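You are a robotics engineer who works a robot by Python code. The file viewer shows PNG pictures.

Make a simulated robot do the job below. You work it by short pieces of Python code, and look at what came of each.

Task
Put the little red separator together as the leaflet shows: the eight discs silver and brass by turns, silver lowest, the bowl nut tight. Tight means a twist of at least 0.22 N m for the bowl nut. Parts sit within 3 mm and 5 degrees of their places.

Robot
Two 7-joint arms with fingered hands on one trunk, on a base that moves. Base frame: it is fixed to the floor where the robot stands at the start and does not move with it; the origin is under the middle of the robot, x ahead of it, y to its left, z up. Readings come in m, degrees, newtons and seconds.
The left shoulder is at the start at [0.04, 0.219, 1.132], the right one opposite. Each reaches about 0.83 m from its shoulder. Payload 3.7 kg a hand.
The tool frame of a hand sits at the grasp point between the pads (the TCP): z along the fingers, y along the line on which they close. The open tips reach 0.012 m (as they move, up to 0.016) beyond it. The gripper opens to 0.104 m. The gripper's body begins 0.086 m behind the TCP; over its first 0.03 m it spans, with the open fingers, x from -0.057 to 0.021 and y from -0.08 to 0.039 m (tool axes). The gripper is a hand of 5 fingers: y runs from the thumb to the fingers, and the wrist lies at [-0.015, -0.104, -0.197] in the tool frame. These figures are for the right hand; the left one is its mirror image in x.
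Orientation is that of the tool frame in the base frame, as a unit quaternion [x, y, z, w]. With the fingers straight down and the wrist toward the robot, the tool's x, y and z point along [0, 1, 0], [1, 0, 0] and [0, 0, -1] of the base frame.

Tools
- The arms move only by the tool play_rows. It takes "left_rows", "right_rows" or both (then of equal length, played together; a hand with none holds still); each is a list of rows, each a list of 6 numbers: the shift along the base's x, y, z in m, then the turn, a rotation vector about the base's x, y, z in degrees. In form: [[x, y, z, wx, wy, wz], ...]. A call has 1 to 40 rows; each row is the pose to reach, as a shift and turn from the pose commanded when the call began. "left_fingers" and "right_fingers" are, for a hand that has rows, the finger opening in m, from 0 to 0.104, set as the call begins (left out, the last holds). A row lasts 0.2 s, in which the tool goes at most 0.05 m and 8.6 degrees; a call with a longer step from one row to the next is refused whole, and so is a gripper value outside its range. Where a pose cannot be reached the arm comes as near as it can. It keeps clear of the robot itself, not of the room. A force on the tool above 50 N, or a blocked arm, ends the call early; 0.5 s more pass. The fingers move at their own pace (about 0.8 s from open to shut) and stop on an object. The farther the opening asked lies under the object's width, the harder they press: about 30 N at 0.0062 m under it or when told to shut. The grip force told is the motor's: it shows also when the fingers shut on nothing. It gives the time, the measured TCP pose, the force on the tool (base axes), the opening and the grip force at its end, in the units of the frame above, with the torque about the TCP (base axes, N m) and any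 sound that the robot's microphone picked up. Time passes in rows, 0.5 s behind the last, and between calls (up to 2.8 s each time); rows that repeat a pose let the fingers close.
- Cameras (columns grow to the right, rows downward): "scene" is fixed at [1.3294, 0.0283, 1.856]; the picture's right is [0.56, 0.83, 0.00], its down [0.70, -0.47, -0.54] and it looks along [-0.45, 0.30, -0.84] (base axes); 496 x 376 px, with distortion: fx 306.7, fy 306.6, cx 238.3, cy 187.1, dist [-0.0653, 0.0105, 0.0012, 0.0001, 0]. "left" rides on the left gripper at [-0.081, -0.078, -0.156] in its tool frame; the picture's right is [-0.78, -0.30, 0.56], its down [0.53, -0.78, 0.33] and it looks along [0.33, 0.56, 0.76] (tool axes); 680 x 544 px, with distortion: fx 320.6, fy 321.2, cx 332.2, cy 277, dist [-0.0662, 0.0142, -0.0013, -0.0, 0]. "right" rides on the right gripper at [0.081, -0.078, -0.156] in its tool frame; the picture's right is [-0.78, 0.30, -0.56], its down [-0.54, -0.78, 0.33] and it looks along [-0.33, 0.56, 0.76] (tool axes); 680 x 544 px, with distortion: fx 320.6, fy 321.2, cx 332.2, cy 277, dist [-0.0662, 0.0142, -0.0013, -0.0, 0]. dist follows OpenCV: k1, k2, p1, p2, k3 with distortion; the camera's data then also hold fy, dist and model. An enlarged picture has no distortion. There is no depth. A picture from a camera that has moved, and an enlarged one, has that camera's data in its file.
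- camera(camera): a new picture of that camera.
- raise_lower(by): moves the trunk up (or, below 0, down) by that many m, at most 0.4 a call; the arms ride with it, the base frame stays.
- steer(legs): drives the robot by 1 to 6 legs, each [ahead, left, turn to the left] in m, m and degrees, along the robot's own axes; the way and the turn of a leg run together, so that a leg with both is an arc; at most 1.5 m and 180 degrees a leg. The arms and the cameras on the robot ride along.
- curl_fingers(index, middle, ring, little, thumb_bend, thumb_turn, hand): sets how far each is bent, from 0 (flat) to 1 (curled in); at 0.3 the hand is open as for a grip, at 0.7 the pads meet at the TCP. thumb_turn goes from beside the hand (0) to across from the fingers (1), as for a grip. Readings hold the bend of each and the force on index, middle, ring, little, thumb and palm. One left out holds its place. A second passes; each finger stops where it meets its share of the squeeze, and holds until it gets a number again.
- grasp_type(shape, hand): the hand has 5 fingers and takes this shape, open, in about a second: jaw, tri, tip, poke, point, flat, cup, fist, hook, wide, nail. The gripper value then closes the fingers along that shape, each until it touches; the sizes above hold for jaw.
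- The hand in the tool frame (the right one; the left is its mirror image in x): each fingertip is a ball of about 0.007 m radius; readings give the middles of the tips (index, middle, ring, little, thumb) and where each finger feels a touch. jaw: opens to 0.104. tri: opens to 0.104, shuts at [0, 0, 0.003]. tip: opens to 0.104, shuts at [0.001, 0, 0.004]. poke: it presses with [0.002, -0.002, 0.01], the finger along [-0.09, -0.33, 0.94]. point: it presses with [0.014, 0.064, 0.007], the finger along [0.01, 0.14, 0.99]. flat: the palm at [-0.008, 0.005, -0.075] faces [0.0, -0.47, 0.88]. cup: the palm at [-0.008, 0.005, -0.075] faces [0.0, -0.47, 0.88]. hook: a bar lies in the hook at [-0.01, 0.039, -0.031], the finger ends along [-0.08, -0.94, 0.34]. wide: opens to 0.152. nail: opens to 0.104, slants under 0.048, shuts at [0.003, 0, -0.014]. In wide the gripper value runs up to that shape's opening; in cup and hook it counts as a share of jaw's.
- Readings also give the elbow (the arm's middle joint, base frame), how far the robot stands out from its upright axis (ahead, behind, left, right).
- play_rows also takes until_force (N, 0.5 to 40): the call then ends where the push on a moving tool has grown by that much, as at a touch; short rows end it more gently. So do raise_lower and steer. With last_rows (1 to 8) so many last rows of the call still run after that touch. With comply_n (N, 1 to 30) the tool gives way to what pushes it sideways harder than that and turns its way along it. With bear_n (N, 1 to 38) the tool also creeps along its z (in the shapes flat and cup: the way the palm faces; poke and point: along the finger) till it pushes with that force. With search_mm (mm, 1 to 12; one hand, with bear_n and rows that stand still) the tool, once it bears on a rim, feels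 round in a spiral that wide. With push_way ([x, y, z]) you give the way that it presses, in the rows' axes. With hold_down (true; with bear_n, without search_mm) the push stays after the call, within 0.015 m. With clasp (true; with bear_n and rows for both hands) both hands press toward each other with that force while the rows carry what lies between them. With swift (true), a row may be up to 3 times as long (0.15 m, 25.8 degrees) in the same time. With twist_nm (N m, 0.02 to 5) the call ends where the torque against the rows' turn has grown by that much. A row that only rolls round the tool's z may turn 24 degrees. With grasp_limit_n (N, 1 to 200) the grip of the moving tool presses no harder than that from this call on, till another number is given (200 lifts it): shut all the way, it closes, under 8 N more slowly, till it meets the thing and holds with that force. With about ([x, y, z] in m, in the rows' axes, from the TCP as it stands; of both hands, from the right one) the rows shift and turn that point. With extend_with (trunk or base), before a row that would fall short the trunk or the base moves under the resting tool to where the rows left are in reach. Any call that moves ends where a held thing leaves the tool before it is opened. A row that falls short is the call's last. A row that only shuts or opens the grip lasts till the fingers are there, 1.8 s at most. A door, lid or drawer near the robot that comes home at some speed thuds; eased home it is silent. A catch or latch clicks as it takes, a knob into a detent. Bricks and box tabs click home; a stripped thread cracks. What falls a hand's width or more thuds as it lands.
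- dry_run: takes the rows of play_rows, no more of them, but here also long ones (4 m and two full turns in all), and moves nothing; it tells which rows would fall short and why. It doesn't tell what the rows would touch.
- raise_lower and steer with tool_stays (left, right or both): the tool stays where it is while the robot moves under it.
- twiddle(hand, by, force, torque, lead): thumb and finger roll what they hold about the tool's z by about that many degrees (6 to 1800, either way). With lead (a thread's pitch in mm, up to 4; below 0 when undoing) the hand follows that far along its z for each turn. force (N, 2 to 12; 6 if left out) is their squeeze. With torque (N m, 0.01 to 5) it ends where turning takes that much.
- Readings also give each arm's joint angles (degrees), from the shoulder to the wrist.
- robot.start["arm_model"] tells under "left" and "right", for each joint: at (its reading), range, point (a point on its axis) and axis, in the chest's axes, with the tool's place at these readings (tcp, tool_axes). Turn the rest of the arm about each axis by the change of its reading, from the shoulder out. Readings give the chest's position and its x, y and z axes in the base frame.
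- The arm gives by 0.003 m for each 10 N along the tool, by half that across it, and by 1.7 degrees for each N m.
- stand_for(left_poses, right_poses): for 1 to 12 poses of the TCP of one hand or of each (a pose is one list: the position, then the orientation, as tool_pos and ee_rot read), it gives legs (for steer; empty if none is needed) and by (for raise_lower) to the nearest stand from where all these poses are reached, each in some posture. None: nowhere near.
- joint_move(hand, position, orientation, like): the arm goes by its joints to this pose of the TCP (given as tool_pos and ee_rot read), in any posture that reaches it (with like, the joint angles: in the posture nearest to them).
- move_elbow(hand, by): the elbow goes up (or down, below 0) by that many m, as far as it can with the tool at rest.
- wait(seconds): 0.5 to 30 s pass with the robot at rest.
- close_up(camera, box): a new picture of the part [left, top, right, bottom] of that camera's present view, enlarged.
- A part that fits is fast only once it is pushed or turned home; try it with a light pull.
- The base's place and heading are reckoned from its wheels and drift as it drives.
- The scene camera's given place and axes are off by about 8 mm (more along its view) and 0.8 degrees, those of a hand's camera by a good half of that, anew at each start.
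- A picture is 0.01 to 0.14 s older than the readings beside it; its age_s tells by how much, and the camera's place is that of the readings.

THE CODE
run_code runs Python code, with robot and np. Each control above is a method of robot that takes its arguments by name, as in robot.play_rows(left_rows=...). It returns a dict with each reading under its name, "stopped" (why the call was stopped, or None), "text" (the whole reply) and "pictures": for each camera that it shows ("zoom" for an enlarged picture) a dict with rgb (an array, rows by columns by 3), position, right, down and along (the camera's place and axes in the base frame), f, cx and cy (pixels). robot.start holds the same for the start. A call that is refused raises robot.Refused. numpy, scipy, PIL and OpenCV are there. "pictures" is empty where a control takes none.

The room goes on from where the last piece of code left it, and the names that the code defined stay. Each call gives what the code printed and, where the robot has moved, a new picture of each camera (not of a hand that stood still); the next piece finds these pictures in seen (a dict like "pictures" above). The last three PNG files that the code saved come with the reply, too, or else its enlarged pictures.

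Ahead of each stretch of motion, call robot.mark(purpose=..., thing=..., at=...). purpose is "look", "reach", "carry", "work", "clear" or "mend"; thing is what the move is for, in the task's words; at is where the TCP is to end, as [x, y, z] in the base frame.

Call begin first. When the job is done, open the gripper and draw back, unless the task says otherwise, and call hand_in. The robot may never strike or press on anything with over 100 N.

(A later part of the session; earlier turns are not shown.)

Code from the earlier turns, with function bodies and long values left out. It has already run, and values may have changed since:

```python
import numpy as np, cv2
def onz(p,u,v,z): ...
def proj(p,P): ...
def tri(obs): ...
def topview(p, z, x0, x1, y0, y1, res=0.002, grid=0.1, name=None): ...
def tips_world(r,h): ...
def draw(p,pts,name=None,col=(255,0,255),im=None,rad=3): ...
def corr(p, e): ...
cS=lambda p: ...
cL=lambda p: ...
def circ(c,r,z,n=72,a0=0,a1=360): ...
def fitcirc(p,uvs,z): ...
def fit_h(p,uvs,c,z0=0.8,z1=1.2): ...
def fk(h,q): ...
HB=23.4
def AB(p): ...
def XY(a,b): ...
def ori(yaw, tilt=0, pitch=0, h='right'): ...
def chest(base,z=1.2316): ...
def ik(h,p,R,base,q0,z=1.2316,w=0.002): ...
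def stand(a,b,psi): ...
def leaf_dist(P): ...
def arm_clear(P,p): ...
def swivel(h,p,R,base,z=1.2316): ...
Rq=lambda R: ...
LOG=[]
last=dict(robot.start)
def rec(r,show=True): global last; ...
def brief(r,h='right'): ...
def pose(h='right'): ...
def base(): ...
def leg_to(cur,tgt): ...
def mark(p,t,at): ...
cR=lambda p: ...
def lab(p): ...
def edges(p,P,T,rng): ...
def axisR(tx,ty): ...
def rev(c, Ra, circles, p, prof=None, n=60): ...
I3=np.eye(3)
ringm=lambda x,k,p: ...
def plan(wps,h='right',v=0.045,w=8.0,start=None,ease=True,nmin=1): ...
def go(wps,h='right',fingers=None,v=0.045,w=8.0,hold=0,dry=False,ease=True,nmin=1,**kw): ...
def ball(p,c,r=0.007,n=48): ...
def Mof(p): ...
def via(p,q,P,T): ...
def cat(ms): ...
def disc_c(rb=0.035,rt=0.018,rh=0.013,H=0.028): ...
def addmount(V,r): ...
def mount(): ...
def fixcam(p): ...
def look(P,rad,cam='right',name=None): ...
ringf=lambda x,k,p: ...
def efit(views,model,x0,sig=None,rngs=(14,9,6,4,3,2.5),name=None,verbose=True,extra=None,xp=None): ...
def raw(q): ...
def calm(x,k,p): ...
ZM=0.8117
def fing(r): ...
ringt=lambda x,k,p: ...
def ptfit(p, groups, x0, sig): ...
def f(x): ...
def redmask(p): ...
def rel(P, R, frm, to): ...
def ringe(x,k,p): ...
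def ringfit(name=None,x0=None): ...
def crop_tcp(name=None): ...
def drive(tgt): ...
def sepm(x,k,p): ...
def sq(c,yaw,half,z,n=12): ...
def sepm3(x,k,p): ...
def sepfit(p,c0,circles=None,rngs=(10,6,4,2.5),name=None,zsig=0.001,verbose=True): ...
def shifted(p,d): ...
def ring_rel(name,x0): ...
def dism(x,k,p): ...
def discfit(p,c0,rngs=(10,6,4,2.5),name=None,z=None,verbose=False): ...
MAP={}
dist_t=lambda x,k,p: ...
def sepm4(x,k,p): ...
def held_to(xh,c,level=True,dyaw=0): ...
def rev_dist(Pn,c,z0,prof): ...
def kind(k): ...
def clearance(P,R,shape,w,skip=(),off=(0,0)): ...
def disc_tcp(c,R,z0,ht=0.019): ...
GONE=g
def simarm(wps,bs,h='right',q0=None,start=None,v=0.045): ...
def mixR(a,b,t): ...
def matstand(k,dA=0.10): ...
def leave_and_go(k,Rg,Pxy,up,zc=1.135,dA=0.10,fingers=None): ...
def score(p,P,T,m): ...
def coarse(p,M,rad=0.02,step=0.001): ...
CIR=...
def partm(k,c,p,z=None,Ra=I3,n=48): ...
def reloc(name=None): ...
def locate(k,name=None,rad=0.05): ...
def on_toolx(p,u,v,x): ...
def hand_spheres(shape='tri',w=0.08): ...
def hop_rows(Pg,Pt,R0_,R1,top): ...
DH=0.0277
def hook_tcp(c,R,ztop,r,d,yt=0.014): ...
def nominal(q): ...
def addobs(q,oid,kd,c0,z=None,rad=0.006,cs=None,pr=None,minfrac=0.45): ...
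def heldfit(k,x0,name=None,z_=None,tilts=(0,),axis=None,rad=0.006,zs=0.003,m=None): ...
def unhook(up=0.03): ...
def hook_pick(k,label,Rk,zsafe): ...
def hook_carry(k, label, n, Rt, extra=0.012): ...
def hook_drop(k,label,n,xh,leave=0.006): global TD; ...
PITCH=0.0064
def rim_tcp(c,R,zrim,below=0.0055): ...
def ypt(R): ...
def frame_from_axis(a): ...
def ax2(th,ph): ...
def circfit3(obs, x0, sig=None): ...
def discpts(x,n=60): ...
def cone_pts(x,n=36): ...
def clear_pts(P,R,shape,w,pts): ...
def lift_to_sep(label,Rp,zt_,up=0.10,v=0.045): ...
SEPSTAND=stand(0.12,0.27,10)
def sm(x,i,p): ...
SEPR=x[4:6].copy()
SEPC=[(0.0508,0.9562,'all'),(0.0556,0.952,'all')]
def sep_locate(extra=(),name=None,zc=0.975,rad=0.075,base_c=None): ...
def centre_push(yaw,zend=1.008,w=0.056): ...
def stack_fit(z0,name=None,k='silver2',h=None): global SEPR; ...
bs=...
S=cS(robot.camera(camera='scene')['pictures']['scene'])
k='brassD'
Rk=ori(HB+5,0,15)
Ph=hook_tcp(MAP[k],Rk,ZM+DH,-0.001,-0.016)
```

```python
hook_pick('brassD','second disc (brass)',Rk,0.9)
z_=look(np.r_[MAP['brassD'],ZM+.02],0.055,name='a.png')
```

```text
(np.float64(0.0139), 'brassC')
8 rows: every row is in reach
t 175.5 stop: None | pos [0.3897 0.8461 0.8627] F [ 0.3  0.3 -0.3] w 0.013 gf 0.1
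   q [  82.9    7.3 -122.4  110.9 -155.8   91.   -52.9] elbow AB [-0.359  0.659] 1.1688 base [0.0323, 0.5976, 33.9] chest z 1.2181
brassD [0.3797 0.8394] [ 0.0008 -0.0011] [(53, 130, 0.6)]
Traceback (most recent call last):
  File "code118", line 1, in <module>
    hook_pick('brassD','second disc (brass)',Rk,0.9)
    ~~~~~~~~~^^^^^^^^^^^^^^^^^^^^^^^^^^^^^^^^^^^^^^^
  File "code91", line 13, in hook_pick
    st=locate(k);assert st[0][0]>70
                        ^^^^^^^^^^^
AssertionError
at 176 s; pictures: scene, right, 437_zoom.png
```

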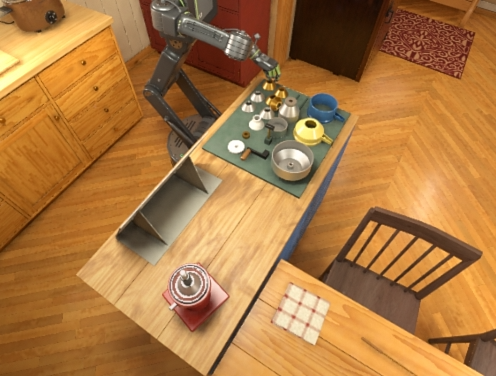

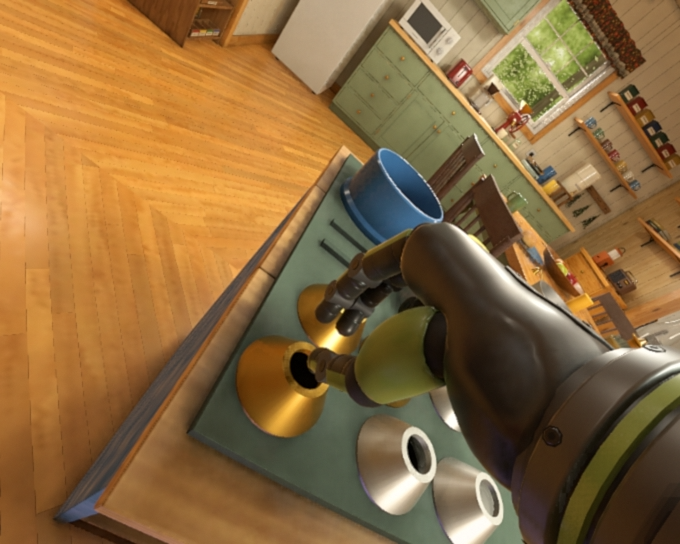

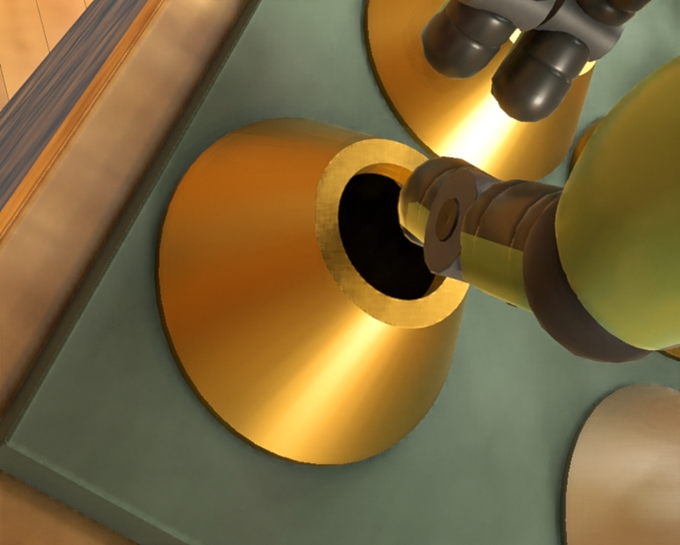

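```python
k='brassD';z_=look(np.r_[MAP[k],ZM+.014],0.05)
x,st=efit([z_],lambda x,i,p:partm(k,x,p,x[2]),np.r_[MAP[k],ZM],rngs=(8,5,3,2.5),name='a.png')
x2,st=efit([z_],lambda x,i,p:partm(k,x,p),MAP[k],rngs=(8,5,3,2.5),name='b.png')
```

```text
fit [0.3784 0.8396 0.8136] [(107, 130, 0.35)]
fit [0.3797 0.8393] [(54, 130, 0.54)]
at 176 s; pictures: a.png, b.png
```

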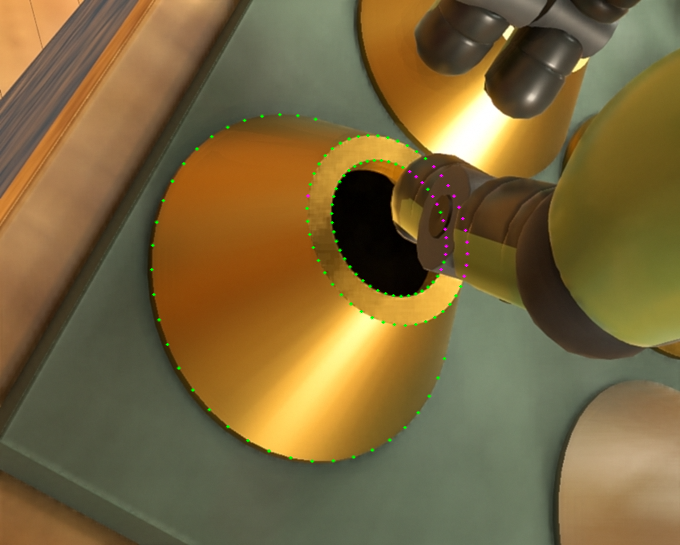

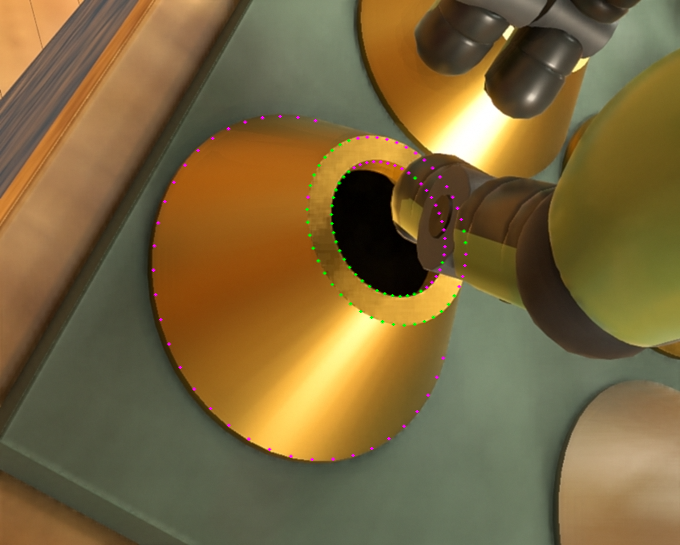

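```python
def locate3(k,name=None,rad=0.05):
    z_=look(np.r_[MAP[k],ZM+.014],rad);d=coarse(z_,partm(k,MAP[k],z_),0.004,0.0005)
    x,st=efit([z_],lambda x,i,p:partm(k,x,p,x[2]),np.r_[MAP[k]+d,ZM],sig=[1,1,.002],rngs=(8,5,3,2.5),name=name,verbose=False);print(k,x,x[:2]-MAP[k],st);MAP[k]=x[:2].copy();return x,st
def hook_down(k,Rk,name=None):
    x,st=locate3(k,name);assert st[0][0]>70
    zt=0.5*(x[2]+ZM)+DH
    r=go([(hook_tcp(MAP[k],Rk,zt,0.001,-0.007),Rk),(hook_tcp(MAP[k],Rk,zt,0.0055,0.0075),Rk)],v=0.006,until_force=3);assert not r['stopped']
    r=go([(pose()[0],None)],fingers=0.0,grasp_limit_n=2);fing(r);assert r['right_finger forces'][4]>0.8
def hook_pick(k,label,Rk,zsafe=0.9):
    zt=ZM+DH;Ph=hook_tcp(MAP[k],Rk,zt,-0.001,-0.016);mark('reach',label,hook_tcp(MAP[k],Rk,zt,.0055,.0075))
    wp=[(Ph,Rk)]
    print(clearance(hook_tcp(MAP[k],Rk,zt,.006,.0075),Rk,'tri',0.014,skip=(k,)));assert go(wp,dry=True)
    r=go(wp,fingers=0.014,grasp_limit_n=2);assert not r['stopped']
    hook_down(k,Rk)
hook_down('brassD',Rk)
z_=look(np.r_[MAP['brassD'],ZM+.02],0.055,name='a.png')
```

```text
brassD [0.3784 0.8396 0.8136] [-0.0013  0.0002] [(106, 130, 0.35)]
t 177.1 stop: None | pos [0.3944 0.8475 0.8404] F [ 0.2 -0.1 -0.5] w 0.013 gf 0.1
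   q [  80.5    6.7 -123.9  107.2 -157.7   88.7  -51.9] elbow AB [-0.361  0.656] 1.154 base [0.0324, 0.5976, 33.9] chest z 1.2181
t 178.3 stop: None | pos [0.3945 0.8475 0.8408] F [ 0.1 -0.2  0.9] w 0.0003 gf 2.0
   q [  80.5    6.8 -123.9  107.3 -157.7   88.8  -51.9] elbow AB [-0.361  0.656] 1.154 base [0.0324, 0.5976, 33.9] chest z 1.2181
[2.0, 1.0, 0.0, 0.1, 2.8, 0.1] [0.009, 0.0071, 0.0051] [-0.0089, 0.0077, 0.0037] [-0.0003, -0.0104, 0.0033] [[0.0086, 0.0018, 0.006], [-0.0085, 0.0016, 0.006], None, None, [0.0008, -0.0041, 0.0018]]
at 178 s; pictures: scene, right, a.png
```

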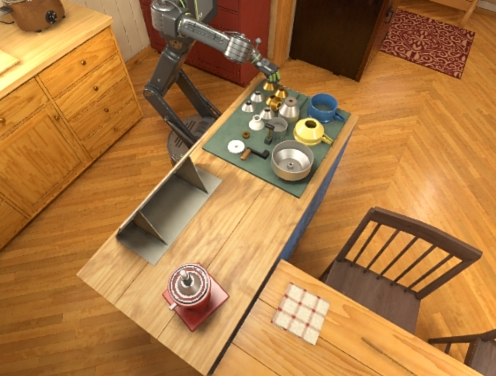

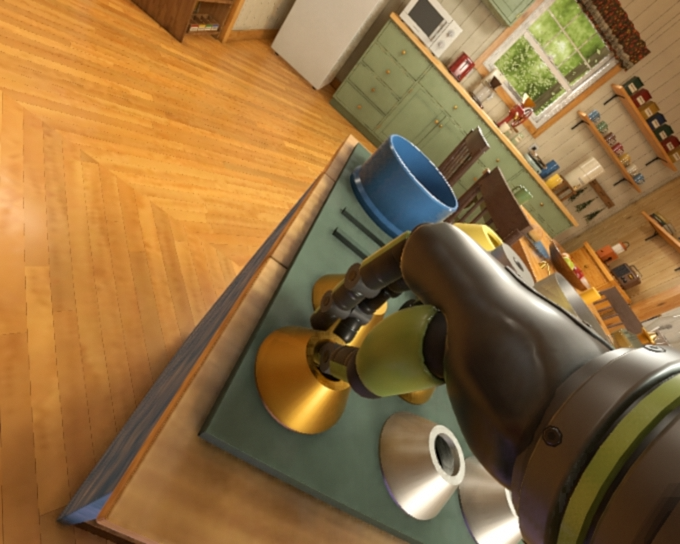

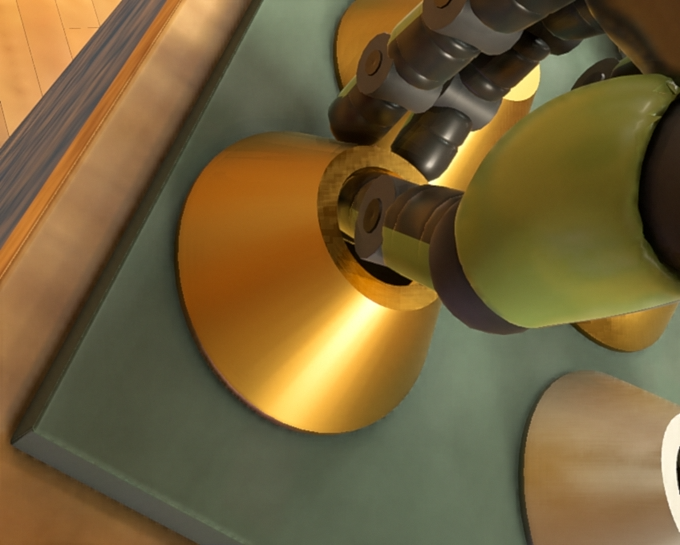

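```python
Rs=ori(HB-5,0,20)
lift_to_sep('second disc (brass)',Rs,1.135,up=0.16)
GONE.add('brassD')
def held_guess():
    p_,R_=pose();yh=R_[:,1]*[1,1,0];yh/=np.linalg.norm(yh);return np.r_[p_-0.0146*yh-[0,0,0.025],0,0]
xh,st=heldfit('brassD',held_guess(),'a.png')
```

```text
19 rows: every row is in reach
t 182.6 stop: None | pos [0.7925 0.6339 1.1337] F [0.6 0.2 0.3] w 0.0 gf 2.1
   q [ 106.7   58.4 -102.3   85.9 -126.    53.1 -123.8] elbow AB [-0.104  0.565] 1.2691 base [0.0323, 0.5976, 33.9] chest z 1.2211
[1.9, 0.8, 0.0, 0.1, 3.0, 0.0] [0.009, 0.0071, 0.0051] [-0.0089, 0.0077, 0.0037] [-0.0003, -0.0104, 0.0033] [[0.0086, 0.0014, 0.0046], [-0.0083, 0.0023, 0.0062], None, None, [0.0011, -0.0038, 0.0017]]
held [0.7764 0.6278 1.11  ] tilt [-3.   2.5] rel tcp [-0.0161 -0.0061 -0.0237] [(68, 127, 0.62)]
at 183 s; pictures: scene, right, a.png
```

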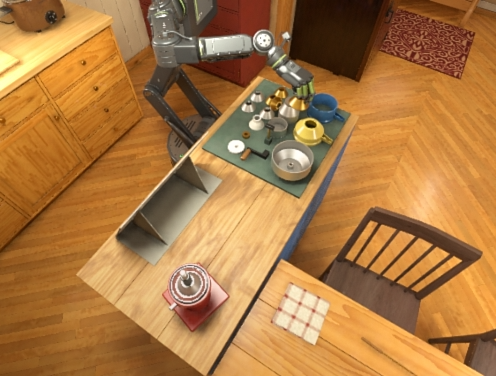

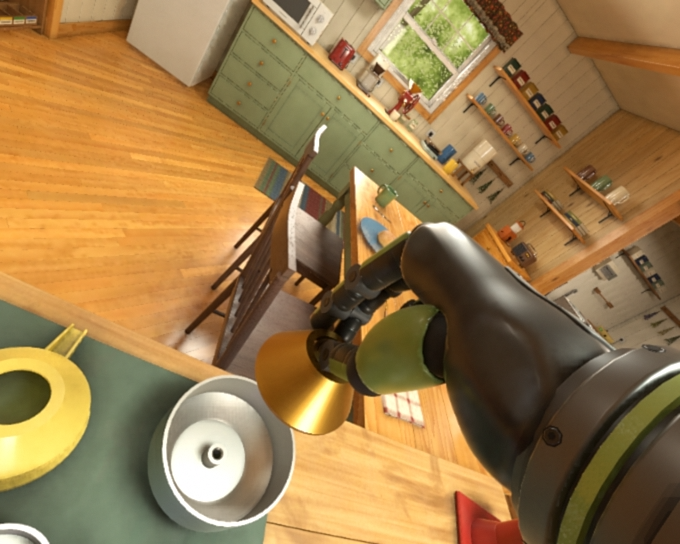

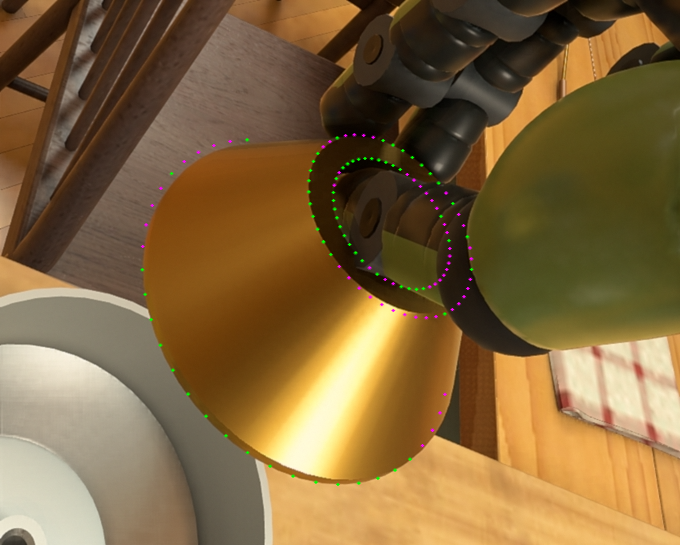

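```python
r=drive(SEPSTAND);fing(r)
def EXS(n):
    # circles seen on the separator with n discs on it
    zt=0.950+PITCH*(n-1)
    return [(zt,[(0.018,0.0277,'near'),(0.0344,0.0005,'vis')],CIR['disc'][1])]
x,st=sep_locate(EXS(1),name='b.png')
def heldfit2(k,name=None):
    p_,R_=pose();g=held_guess();z_=look(g[:3]+[0,0,.014],0.048);ax=R_[:,0]*[1,1,0];ax/=np.linalg.norm(ax);best=None
    mod=lambda x,i,p:partm(k,x,p,x[2],axisR(x[3],x[4]))
    for t in (-8,-4,0,4,8):
      for dz in (-.0015,.0015):
        x=g.copy();top=x[:3]+[0,0,.025];x[3:5]=(np.radians(t)*ax)[:2];x[:3]=top-axisR(*x[3:5])@[0,0,.025]+[0,0,dz]
        x[:2]+=coarse(z_,mod(x,0,z_),0.004,0.001)
        x,st=efit([z_],mod,x,sig=[1,1,.003,.1,.1],rngs=(8,5,3,2.5),verbose=False)
        if best is None or st[0][0]-30*st[0][2]>best[1][0][0]-30*best[1][0][2]: best=(x,st)
    x,st=efit([z_],mod,best[0],sig=[1,1,.003,.1,.1],rngs=(2.5,),verbose=False,name=name)
    print('held',x[:3],'tilt',np.degrees(x[3:]).round(1),'rel tcp',x[:3]-pose()[0],'hub in tool',R_.T@(x[:3]+axisR(*x[3:5])@[0,0,DH]-p_),st);return x,st
xh,st=heldfit2('brassD','a.png')
```

```text
t 186.6 stop: None | pos [1.0552 0.0322 1.1352] F [-0.1  0.4 -0.7] w 0.0 gf 1.9
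   q [ 106.7   58.3 -102.3   85.9 -126.    53.1 -123.7] elbow AB [0.548 0.561] 1.2681 base [0.2971, 0.0041, 32.9] chest z 1.2198
[2.0, 0.8, 0.0, 0.1, 3.1, 0.0] [0.009, 0.0071, 0.0051] [-0.0089, 0.0077, 0.0037] [-0.0003, -0.0104, 0.0033] [[0.0083, 0.0028, 0.0055], [-0.0078, 0.0022, 0.0045], None, None, [0.0014, -0.0039, 0.0017]]
sep [1.0463 0.0224 0.0006] [0.0034 0.0008] [(162, 214, 0.48)]
held [1.0416 0.0246 1.1096] tilt [-5.1  2.4] rel tcp [-0.0136 -0.0076 -0.0256] hub in tool [-0.001  -0.012  -0.0065] [(89, 127, 0.4)]
at 187 s; pictures: scene, right, left, b.png, a.png
```

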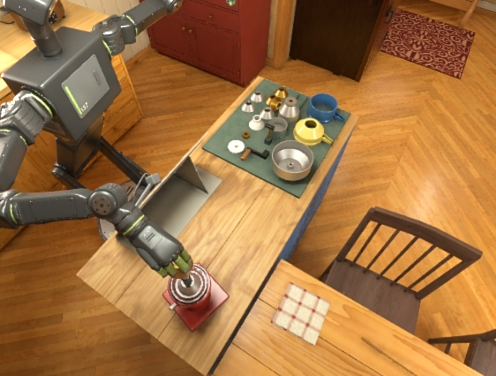

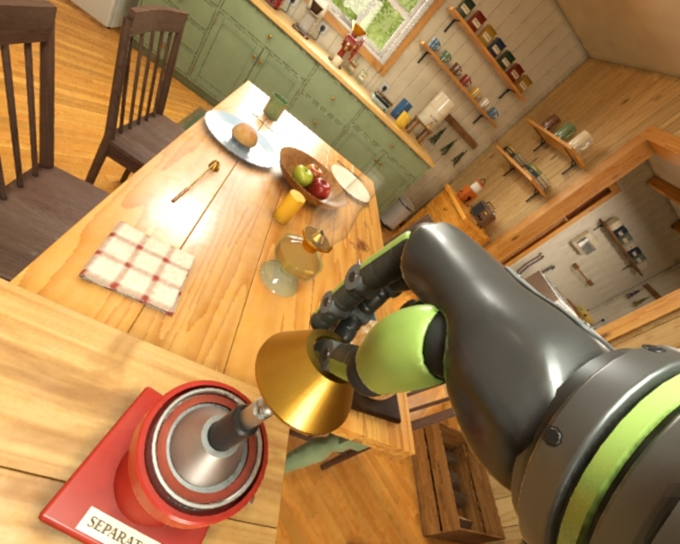

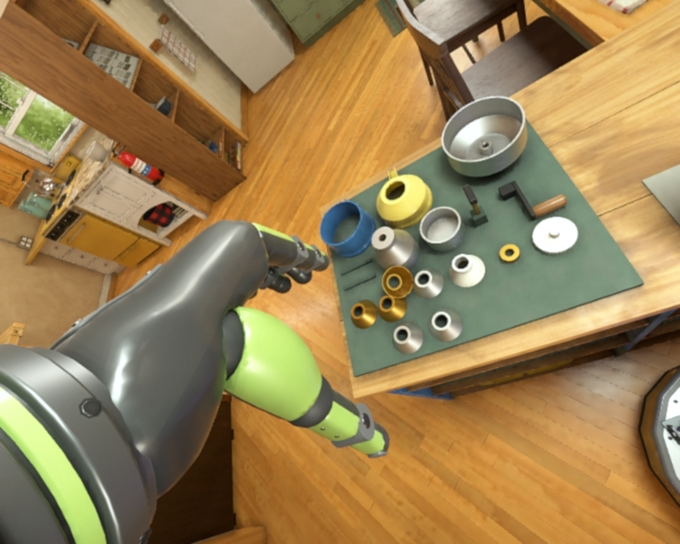

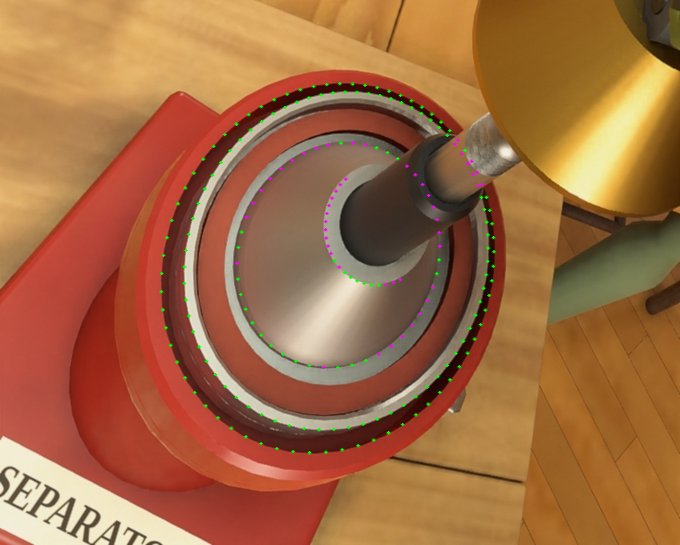

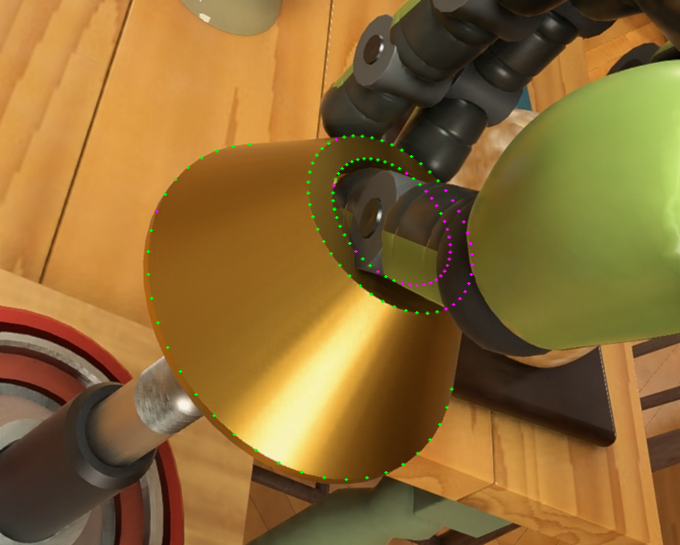

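```python
yh=pose()[1][:,1]*[1,1,0];yh/=np.linalg.norm(yh)
c=np.r_[SEPR,1.054]-0.003*yh
P,R=held_to(xh,c);print(P,ypt(R))
wp=[(P+[0,0,0.018],R),(P,R)];assert go(wp,dry=True,v=0.015)
r=go(wp,v=0.015);fing(r)
x,st=sep_locate(EXS(1),name='b.png')
xh,st=heldfit2('brassD','a.png');print('hub-sep',xh[:2]+(axisR(*xh[3:5])@[0,0,0.024])[:2]-SEPR)
```

```text
[1.056  0.0267 1.0807] [-6.8  4.1 23.8]
6 rows: every row is in reach
t 188.8 stop: None | pos [1.0553 0.0259 1.0804] F [-0.2  1.1 -0.6] w 0.0 gf 2.1
   q [  98.5   62.3 -102.1   89.8 -138.3   44.8 -110.9] elbow AB [0.563 0.555] 1.2395 base [0.2972, 0.0041, 32.9] chest z 1.2198
[1.5, 1.0, 0.1, 0.0, 2.9, 0.1] [0.009, 0.0071, 0.0051] [-0.0089, 0.0077, 0.0037] [-0.0003, -0.0104, 0.0033] [[0.0082, 0.0024, 0.0047], [-0.0078, 0.0014, 0.0045], None, None, [0.0015, -0.0044, 0.0017]]
sep [1.0457 0.0219 0.0003] [-0.0006 -0.0005] [(145, 205, 0.39)]
held [1.0428 0.0202 1.0537] tilt [-0.  0.] rel tcp [-0.0125 -0.0057 -0.0267] hub in tool [-0.0014 -0.0121 -0.0065] [(88, 127, 0.41)]
hub-sep [-0.0029 -0.0017]
at 189 s; pictures: scene, right, b.png, a.png
```

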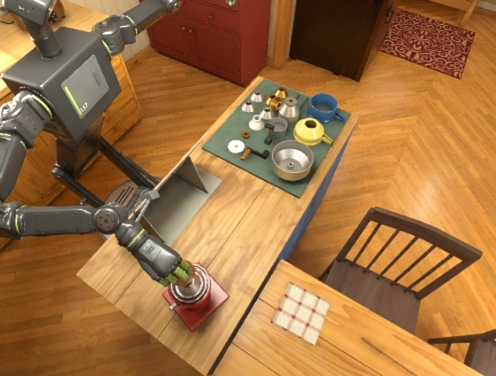

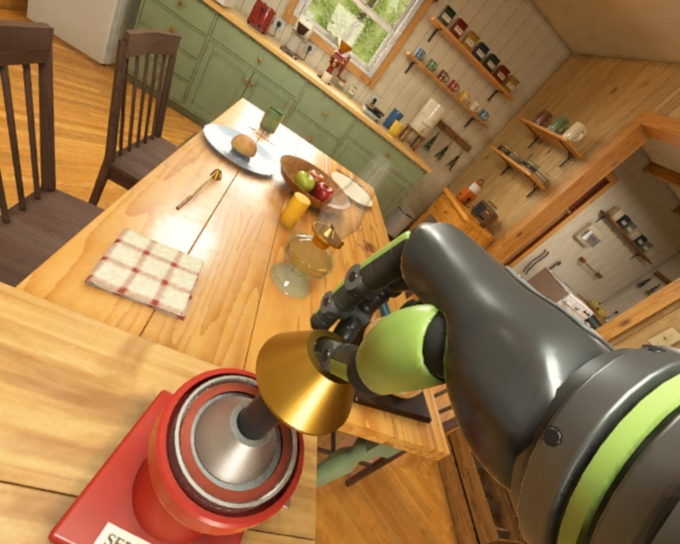

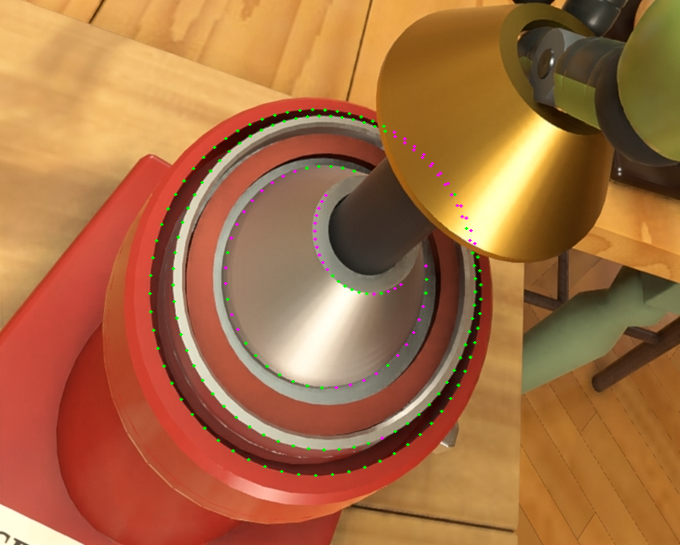

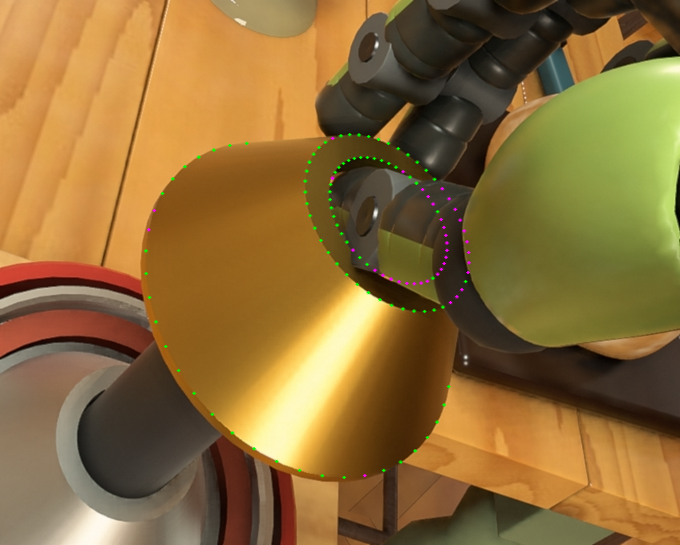

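```python
mark('clear','second disc (brass)',pose()[0])
r=go([(pose()[0],None)],fingers=0.014);fing(r)
print(r['text'][-300:])
z_=look(np.r_[SEPR,1.0],0.075,name='a.png')
```

```text
t 190.1 stop: None | pos [1.0553 0.0259 1.0805] F [-0.9 -0.4  0.7] w 0.0156 gf 0.1
   q [  98.5   62.2 -102.1   89.8 -138.3   44.8 -110.9] elbow AB [0.563 0.555] 1.2395 base [0.2972, 0.0041, 32.9] chest z 1.2198
[0.0, 0.0, 0.1, 0.0, 0.1, 0.0] [0.0091, 0.0139, 0.0037] [-0.0092, 0.014, 0.0038] [-0.0006, -0.0151, 0.0031] None
 about the tool's z of: [130.0, -20.0]
trunk travel left (down, up): [-0.457, 0.014]
robot x, y, heading: [0.2972, 0.0041, 32.9]
stands out: [0.687, 0.301, 0.592, 0.557]
chest position: [0.2948, 0.003, 1.2198]
chest axes: [[0.8372, 0.5469, -0.0018], [-0.5469, 0.8372, -0.0004], [0.0013, 0.0013, 1.0]]
at 190 s; pictures: scene, right, a.png
```

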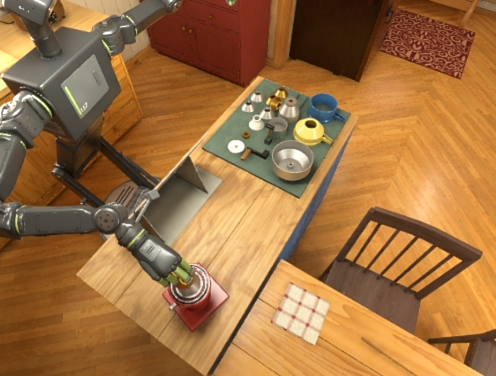

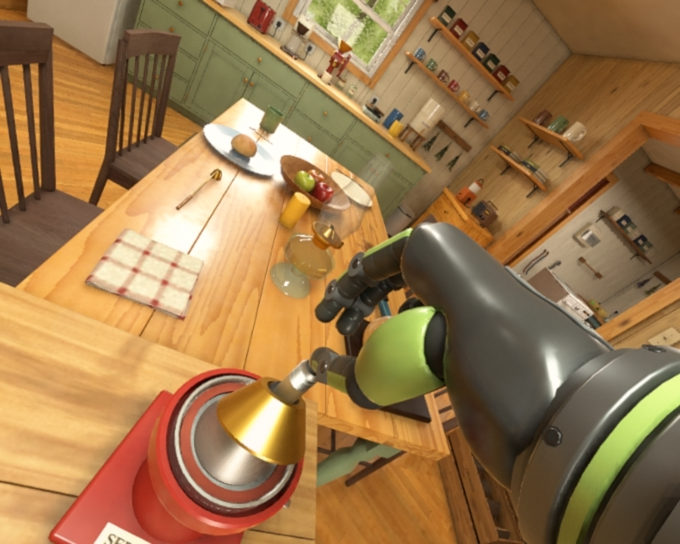

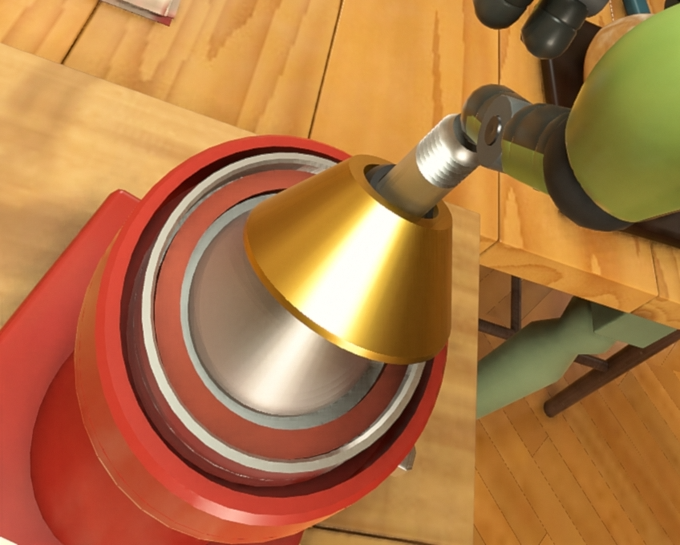

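```python
def centre_push(yaw,label,zend=1.012,w=0.056,n=1):
    p0,R0_=pose();Rc=ori(yaw,0,0);c=np.r_[SEPR-[0.002,0.0005],0]
    mark('work',label,c+[0,0,zend])
    wp=[(np.r_[p0[:2]*.7+c[:2]*.3,p0[2]+0.001],mixR(R0_,Rc,.25)),(c+[0,0,1.062],mixR(R0_,Rc,.9)),(c+[0,0,1.042],Rc)]
    assert go(wp,v=0.015,dry=True)
    r=go(wp,fingers=w,v=0.015);fing(r)
    x,st=sep_locate(());c=np.r_[SEPR,0]
    r=go([(c+[0,0,1.034],Rc),(c+[0,0,zend],Rc)],v=0.004,until_force=4,ease=False);fing(r)
    return look(np.r_[SEPR,0.99],0.07,name='a.png')
z_=centre_push(5,'second disc (brass)',1.010)
```

```text
7 rows: every row is in reach
t 191.9 stop: None | pos [1.0441 0.0228 1.0436] F [-0.2 -0.2  0.6] w 0.0561 gf 0.1
   q [  99.8   49.7 -102.6   72.5 -113.5   64.6 -121.9] elbow AB [0.514 0.601] 1.2537 base [0.2971, 0.0041, 32.9] chest z 1.2198
[0.0, 0.1, 0.0, 0.0, 0.0, 0.1] [0.0096, 0.0353, 0.0036] [-0.0088, 0.035, 0.0042] [0.0006, -0.0353, 0.0031] None
sep [1.0453 0.0227 0.0004] [-0.0004  0.0008] [(115, 144, 0.37)]
t 194.1 stop: None | pos [1.0457 0.0218 1.0088] F [-0.9  0.  -0.6] w 0.0561 gf 0.0
   q [  96.2   49.6 -103.2   71.9 -114.9   61.1 -120.2] elbow AB [0.514 0.603] 1.2378 base [0.2972, 0.0041, 32.9] chest z 1.2198
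[0.0, 0.0, 0.1, 0.0, 0.0, 0.1] [0.0096, 0.0353, 0.0036] [-0.0088, 0.035, 0.0042] [0.0006, -0.0353, 0.0031] None
at 194 s; pictures: scene, right, a.png
```

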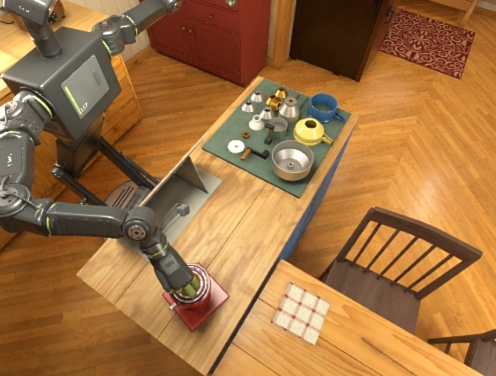

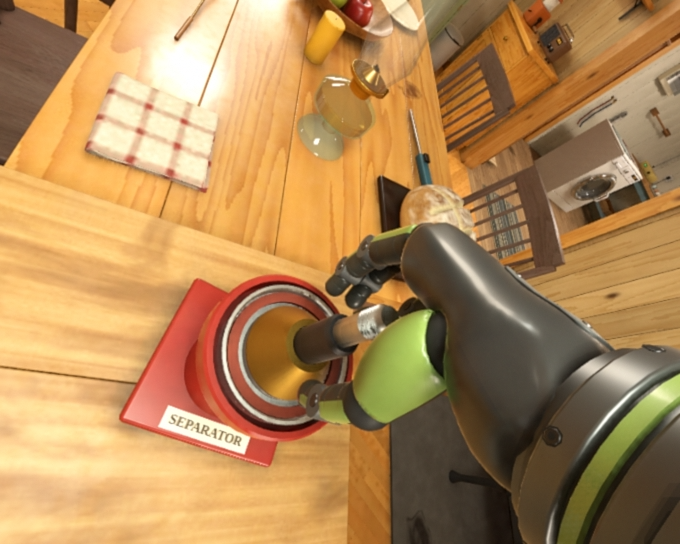

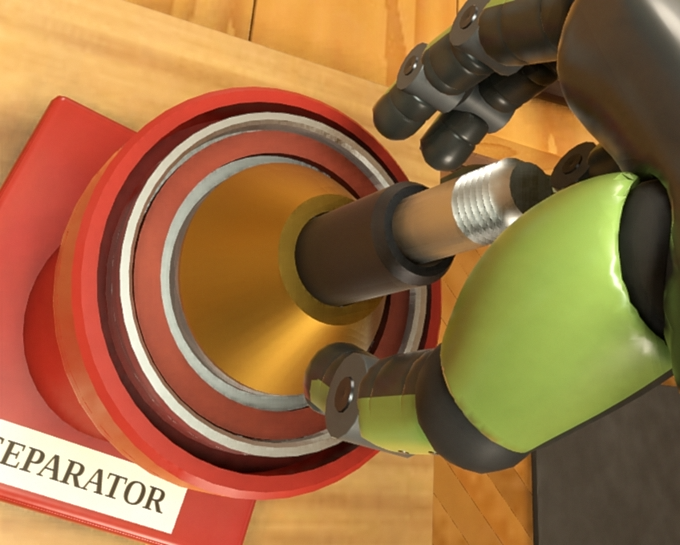

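```python
x,st=stack_fit(0.9563,'b.png')
def fetch(k,label,Rk,dA=0.08,up=0.08):
    Ph=hook_tcp(MAP[k],Rk,ZM+DH,-0.001,-0.016)
    mark('reach',label,hook_tcp(MAP[k],Rk,ZM+DH,.0055,.0075))
    leave_and_go(k,Rk,Ph[:2],up,dA=dA)
    reloc()
    hook_pick(k,label,Rk)
    look(np.r_[MAP[k],ZM+.02],0.055,name='a.png')
fetch('silver4','third disc (silver)',ori(HB+5,0,15))
```

```text
stack [ 1.0457  0.0222  0.9561 -0.0003 -0.0002] [(207, 254, 0.34)]
16 rows: every row is in reach
t 197.7 stop: None | pos [0.6448 0.2395 1.1344] F [ 0.  -0.7  0.1] w 0.0561 gf 0.1
   q [ 115.1   15.   -95.   122.7 -117.1   97.6  -68.8] elbow AB [0.336 0.635] 1.348 base [0.2972, 0.0041, 32.9] chest z 1.2182
t 201.2 stop: None | pos [0.4185 0.7473 1.1349] F [-0.2 -0.1  0. ] w 0.0561 gf 0.0
   q [ 115.2   15.4  -95.   123.  -117.    97.6  -68.9] elbow AB [-0.212  0.632] 1.3477 base [0.0707, 0.5087, 33.6] chest z 1.2181
reloc [ 0.0042  0.0028 -0.0002] [(540, 695, 0.6)] ['silver1', 'silver3', 'silver4', 'brassB', 'brassC', 'topdisc', 'nut', 'cup']
(np.float64(0.0152), 'brassB')
8 rows: every row is in reach
t 203.2 stop: None | pos [0.4262 0.7467 0.8611] F [-0.3  0.  -0.6] w 0.0174 gf 2.1
   q [  85.9    5.3 -125.8  111.6 -153.1   89.9  -48.5] elbow AB [-0.271  0.659] 1.1816 base [0.071, 0.5082, 33.6] chest z 1.2179
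silver4 [0.414  0.7422 0.8131] [-0.0011 -0.0014] [(109, 130, 0.43)]
t 204.8 stop: None | pos [0.4315 0.7521 0.84  ] F [-0.3 -0.4 -0.7] w 0.0174 gf 2.4
   q [  83.4    4.3 -127.7  107.9 -155.5   88.2  -47.6] elbow AB [-0.273  0.655] 1.1689 base [0.071, 0.5082, 33.6] chest z 1.2179
t 206.1 stop: None | pos [0.4315 0.7523 0.8404] F [-0.1 -0.6 -0.2] w 0.0011 gf 1.6
   q [  83.6    4.4 -127.8  108.1 -155.7   87.9  -47.8] elbow AB [-0.273  0.655] 1.1697 base [0.071, 0.5082, 33.6] chest z 1.2179
[1.4, 0.5, 0.0, 0.1, 2.0, 0.0] [0.0091, 0.0054, 0.0052] [-0.0097, 0.0075, 0.0047] [-0.0005, -0.0122, 0.0028] [[0.0083, 0.0007, 0.0064], [-0.006, 0.0011, 0.0066], None, None, [0.0013, -0.0063, 0.0032]]
at 206 s; pictures: scene, right, left, b.png, a.png
```

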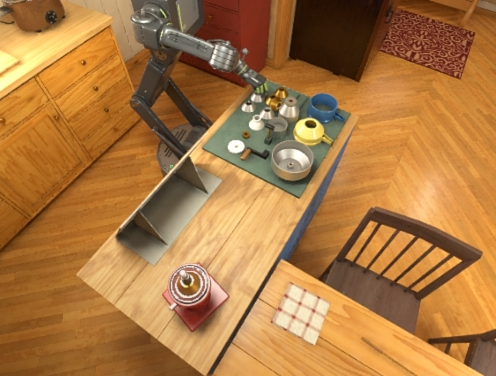

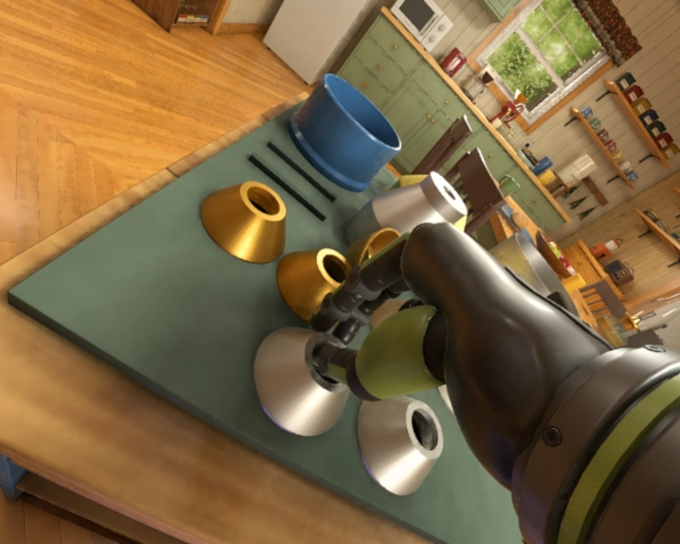

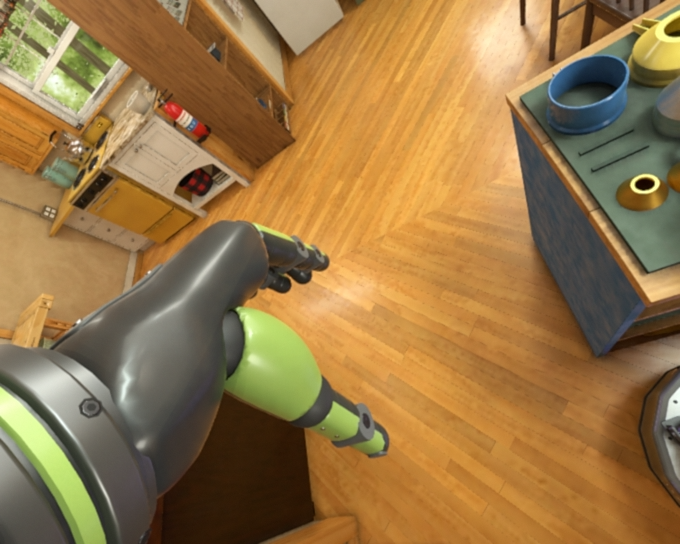

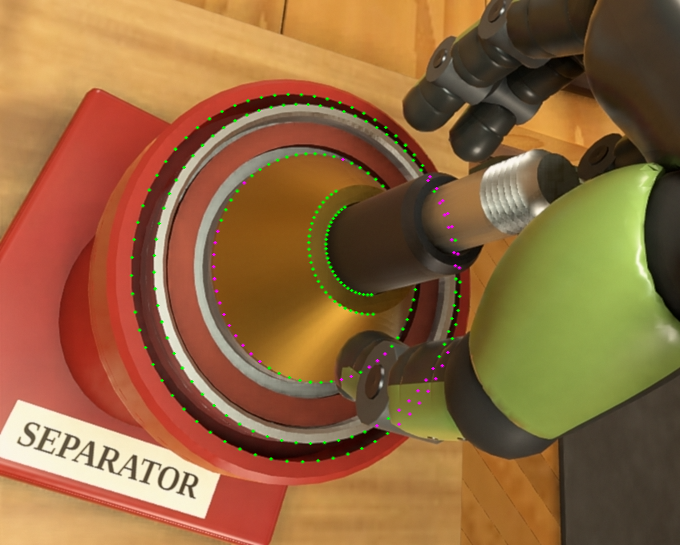

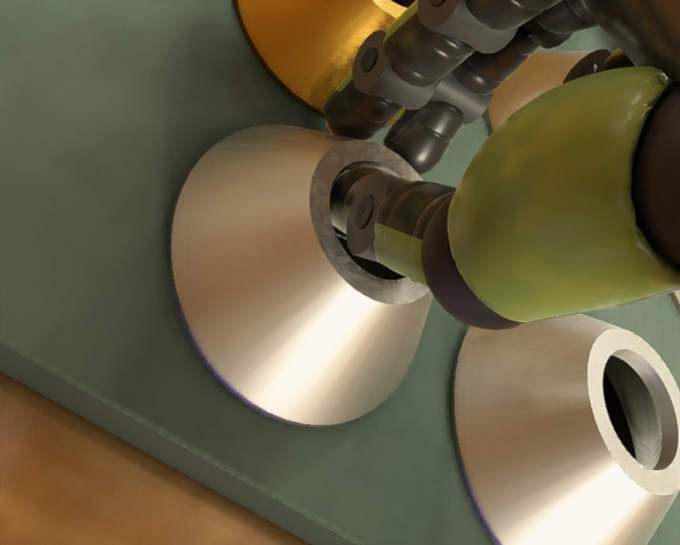

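```python
def bring(k,label,n,Rs=ori(HB-6,3,22)):
    lift_to_sep(label,Rs,1.135,up=0.16);GONE.add(k)
    assert last['right_finger forces'][4]>1.0
    xh,st=heldfit2(k);assert st[0][0]>55 and np.degrees(np.hypot(*xh[3:5]))<15
    r=drive(SEPSTAND);fing(r);assert not r['stopped']
    x,st=sep_locate(EXS(n),name='b.png')
    xh,st=heldfit2(k,'a.png');return xh
xh=bring('silver4','third disc (silver)',2)
```

```text
19 rows: every row is in reach
t 210.4 stop: None | pos [0.8349 0.5398 1.1344] F [-0.1 -0.1  0.6] w 0.0029 gf 2.0
   q [ 111.5   59.2 -109.8   86.6 -125.5   47.4 -118.9] elbow AB [0.002 0.557] 1.2778 base [0.071, 0.5082, 33.6] chest z 1.2169
[1.3, 0.6, 0.0, 0.1, 2.1, 0.0] [0.009, 0.0062, 0.0044] [-0.0097, 0.0075, 0.0047] [0.001, -0.0111, 0.0033] [[0.0078, 0.0007, 0.0047], [-0.0067, 0.0013, 0.0047], None, None, [0.0012, -0.0049, 0.0016]]
held [0.8211 0.5351 1.1075] tilt [2.9 0.6] rel tcp [-0.0138 -0.0047 -0.0269] hub in tool [-0.0013 -0.0133 -0.0062] [(96, 127, 0.47)]
t 214.2 stop: None | pos [1.0563 0.0283 1.1344] F [-0.5 -0.8 -0.6] w 0.0035 gf 2.0
   q [ 111.5   59.2 -109.8   86.7 -125.6   47.4 -118.8] elbow AB [0.556 0.554] 1.2783 base [0.2922, -0.0015, 33.2] chest z 1.2185
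[0.9, 0.9, 0.0, 0.1, 2.1, 0.1] [0.009, 0.0062, 0.0044] [-0.0097, 0.0075, 0.0047] [0.0, -0.0108, 0.0033] [[0.0072, 0.0013, 0.0052], [-0.0069, 0.001, 0.0048], None, None, [0.0, -0.005, 0.0015]]
sep [1.047  0.023  0.0004] [0.0017 0.0003] [(183, 213, 0.48)]
held [1.043  0.0225 1.1075] tilt [ 1.6 -0.2] rel tcp [-0.0133 -0.0058 -0.0269] hub in tool [-0.002  -0.0134 -0.0064] [(84, 127, 0.39)]
at 214 s; pictures: scene, right, left, b.png, a.png
```

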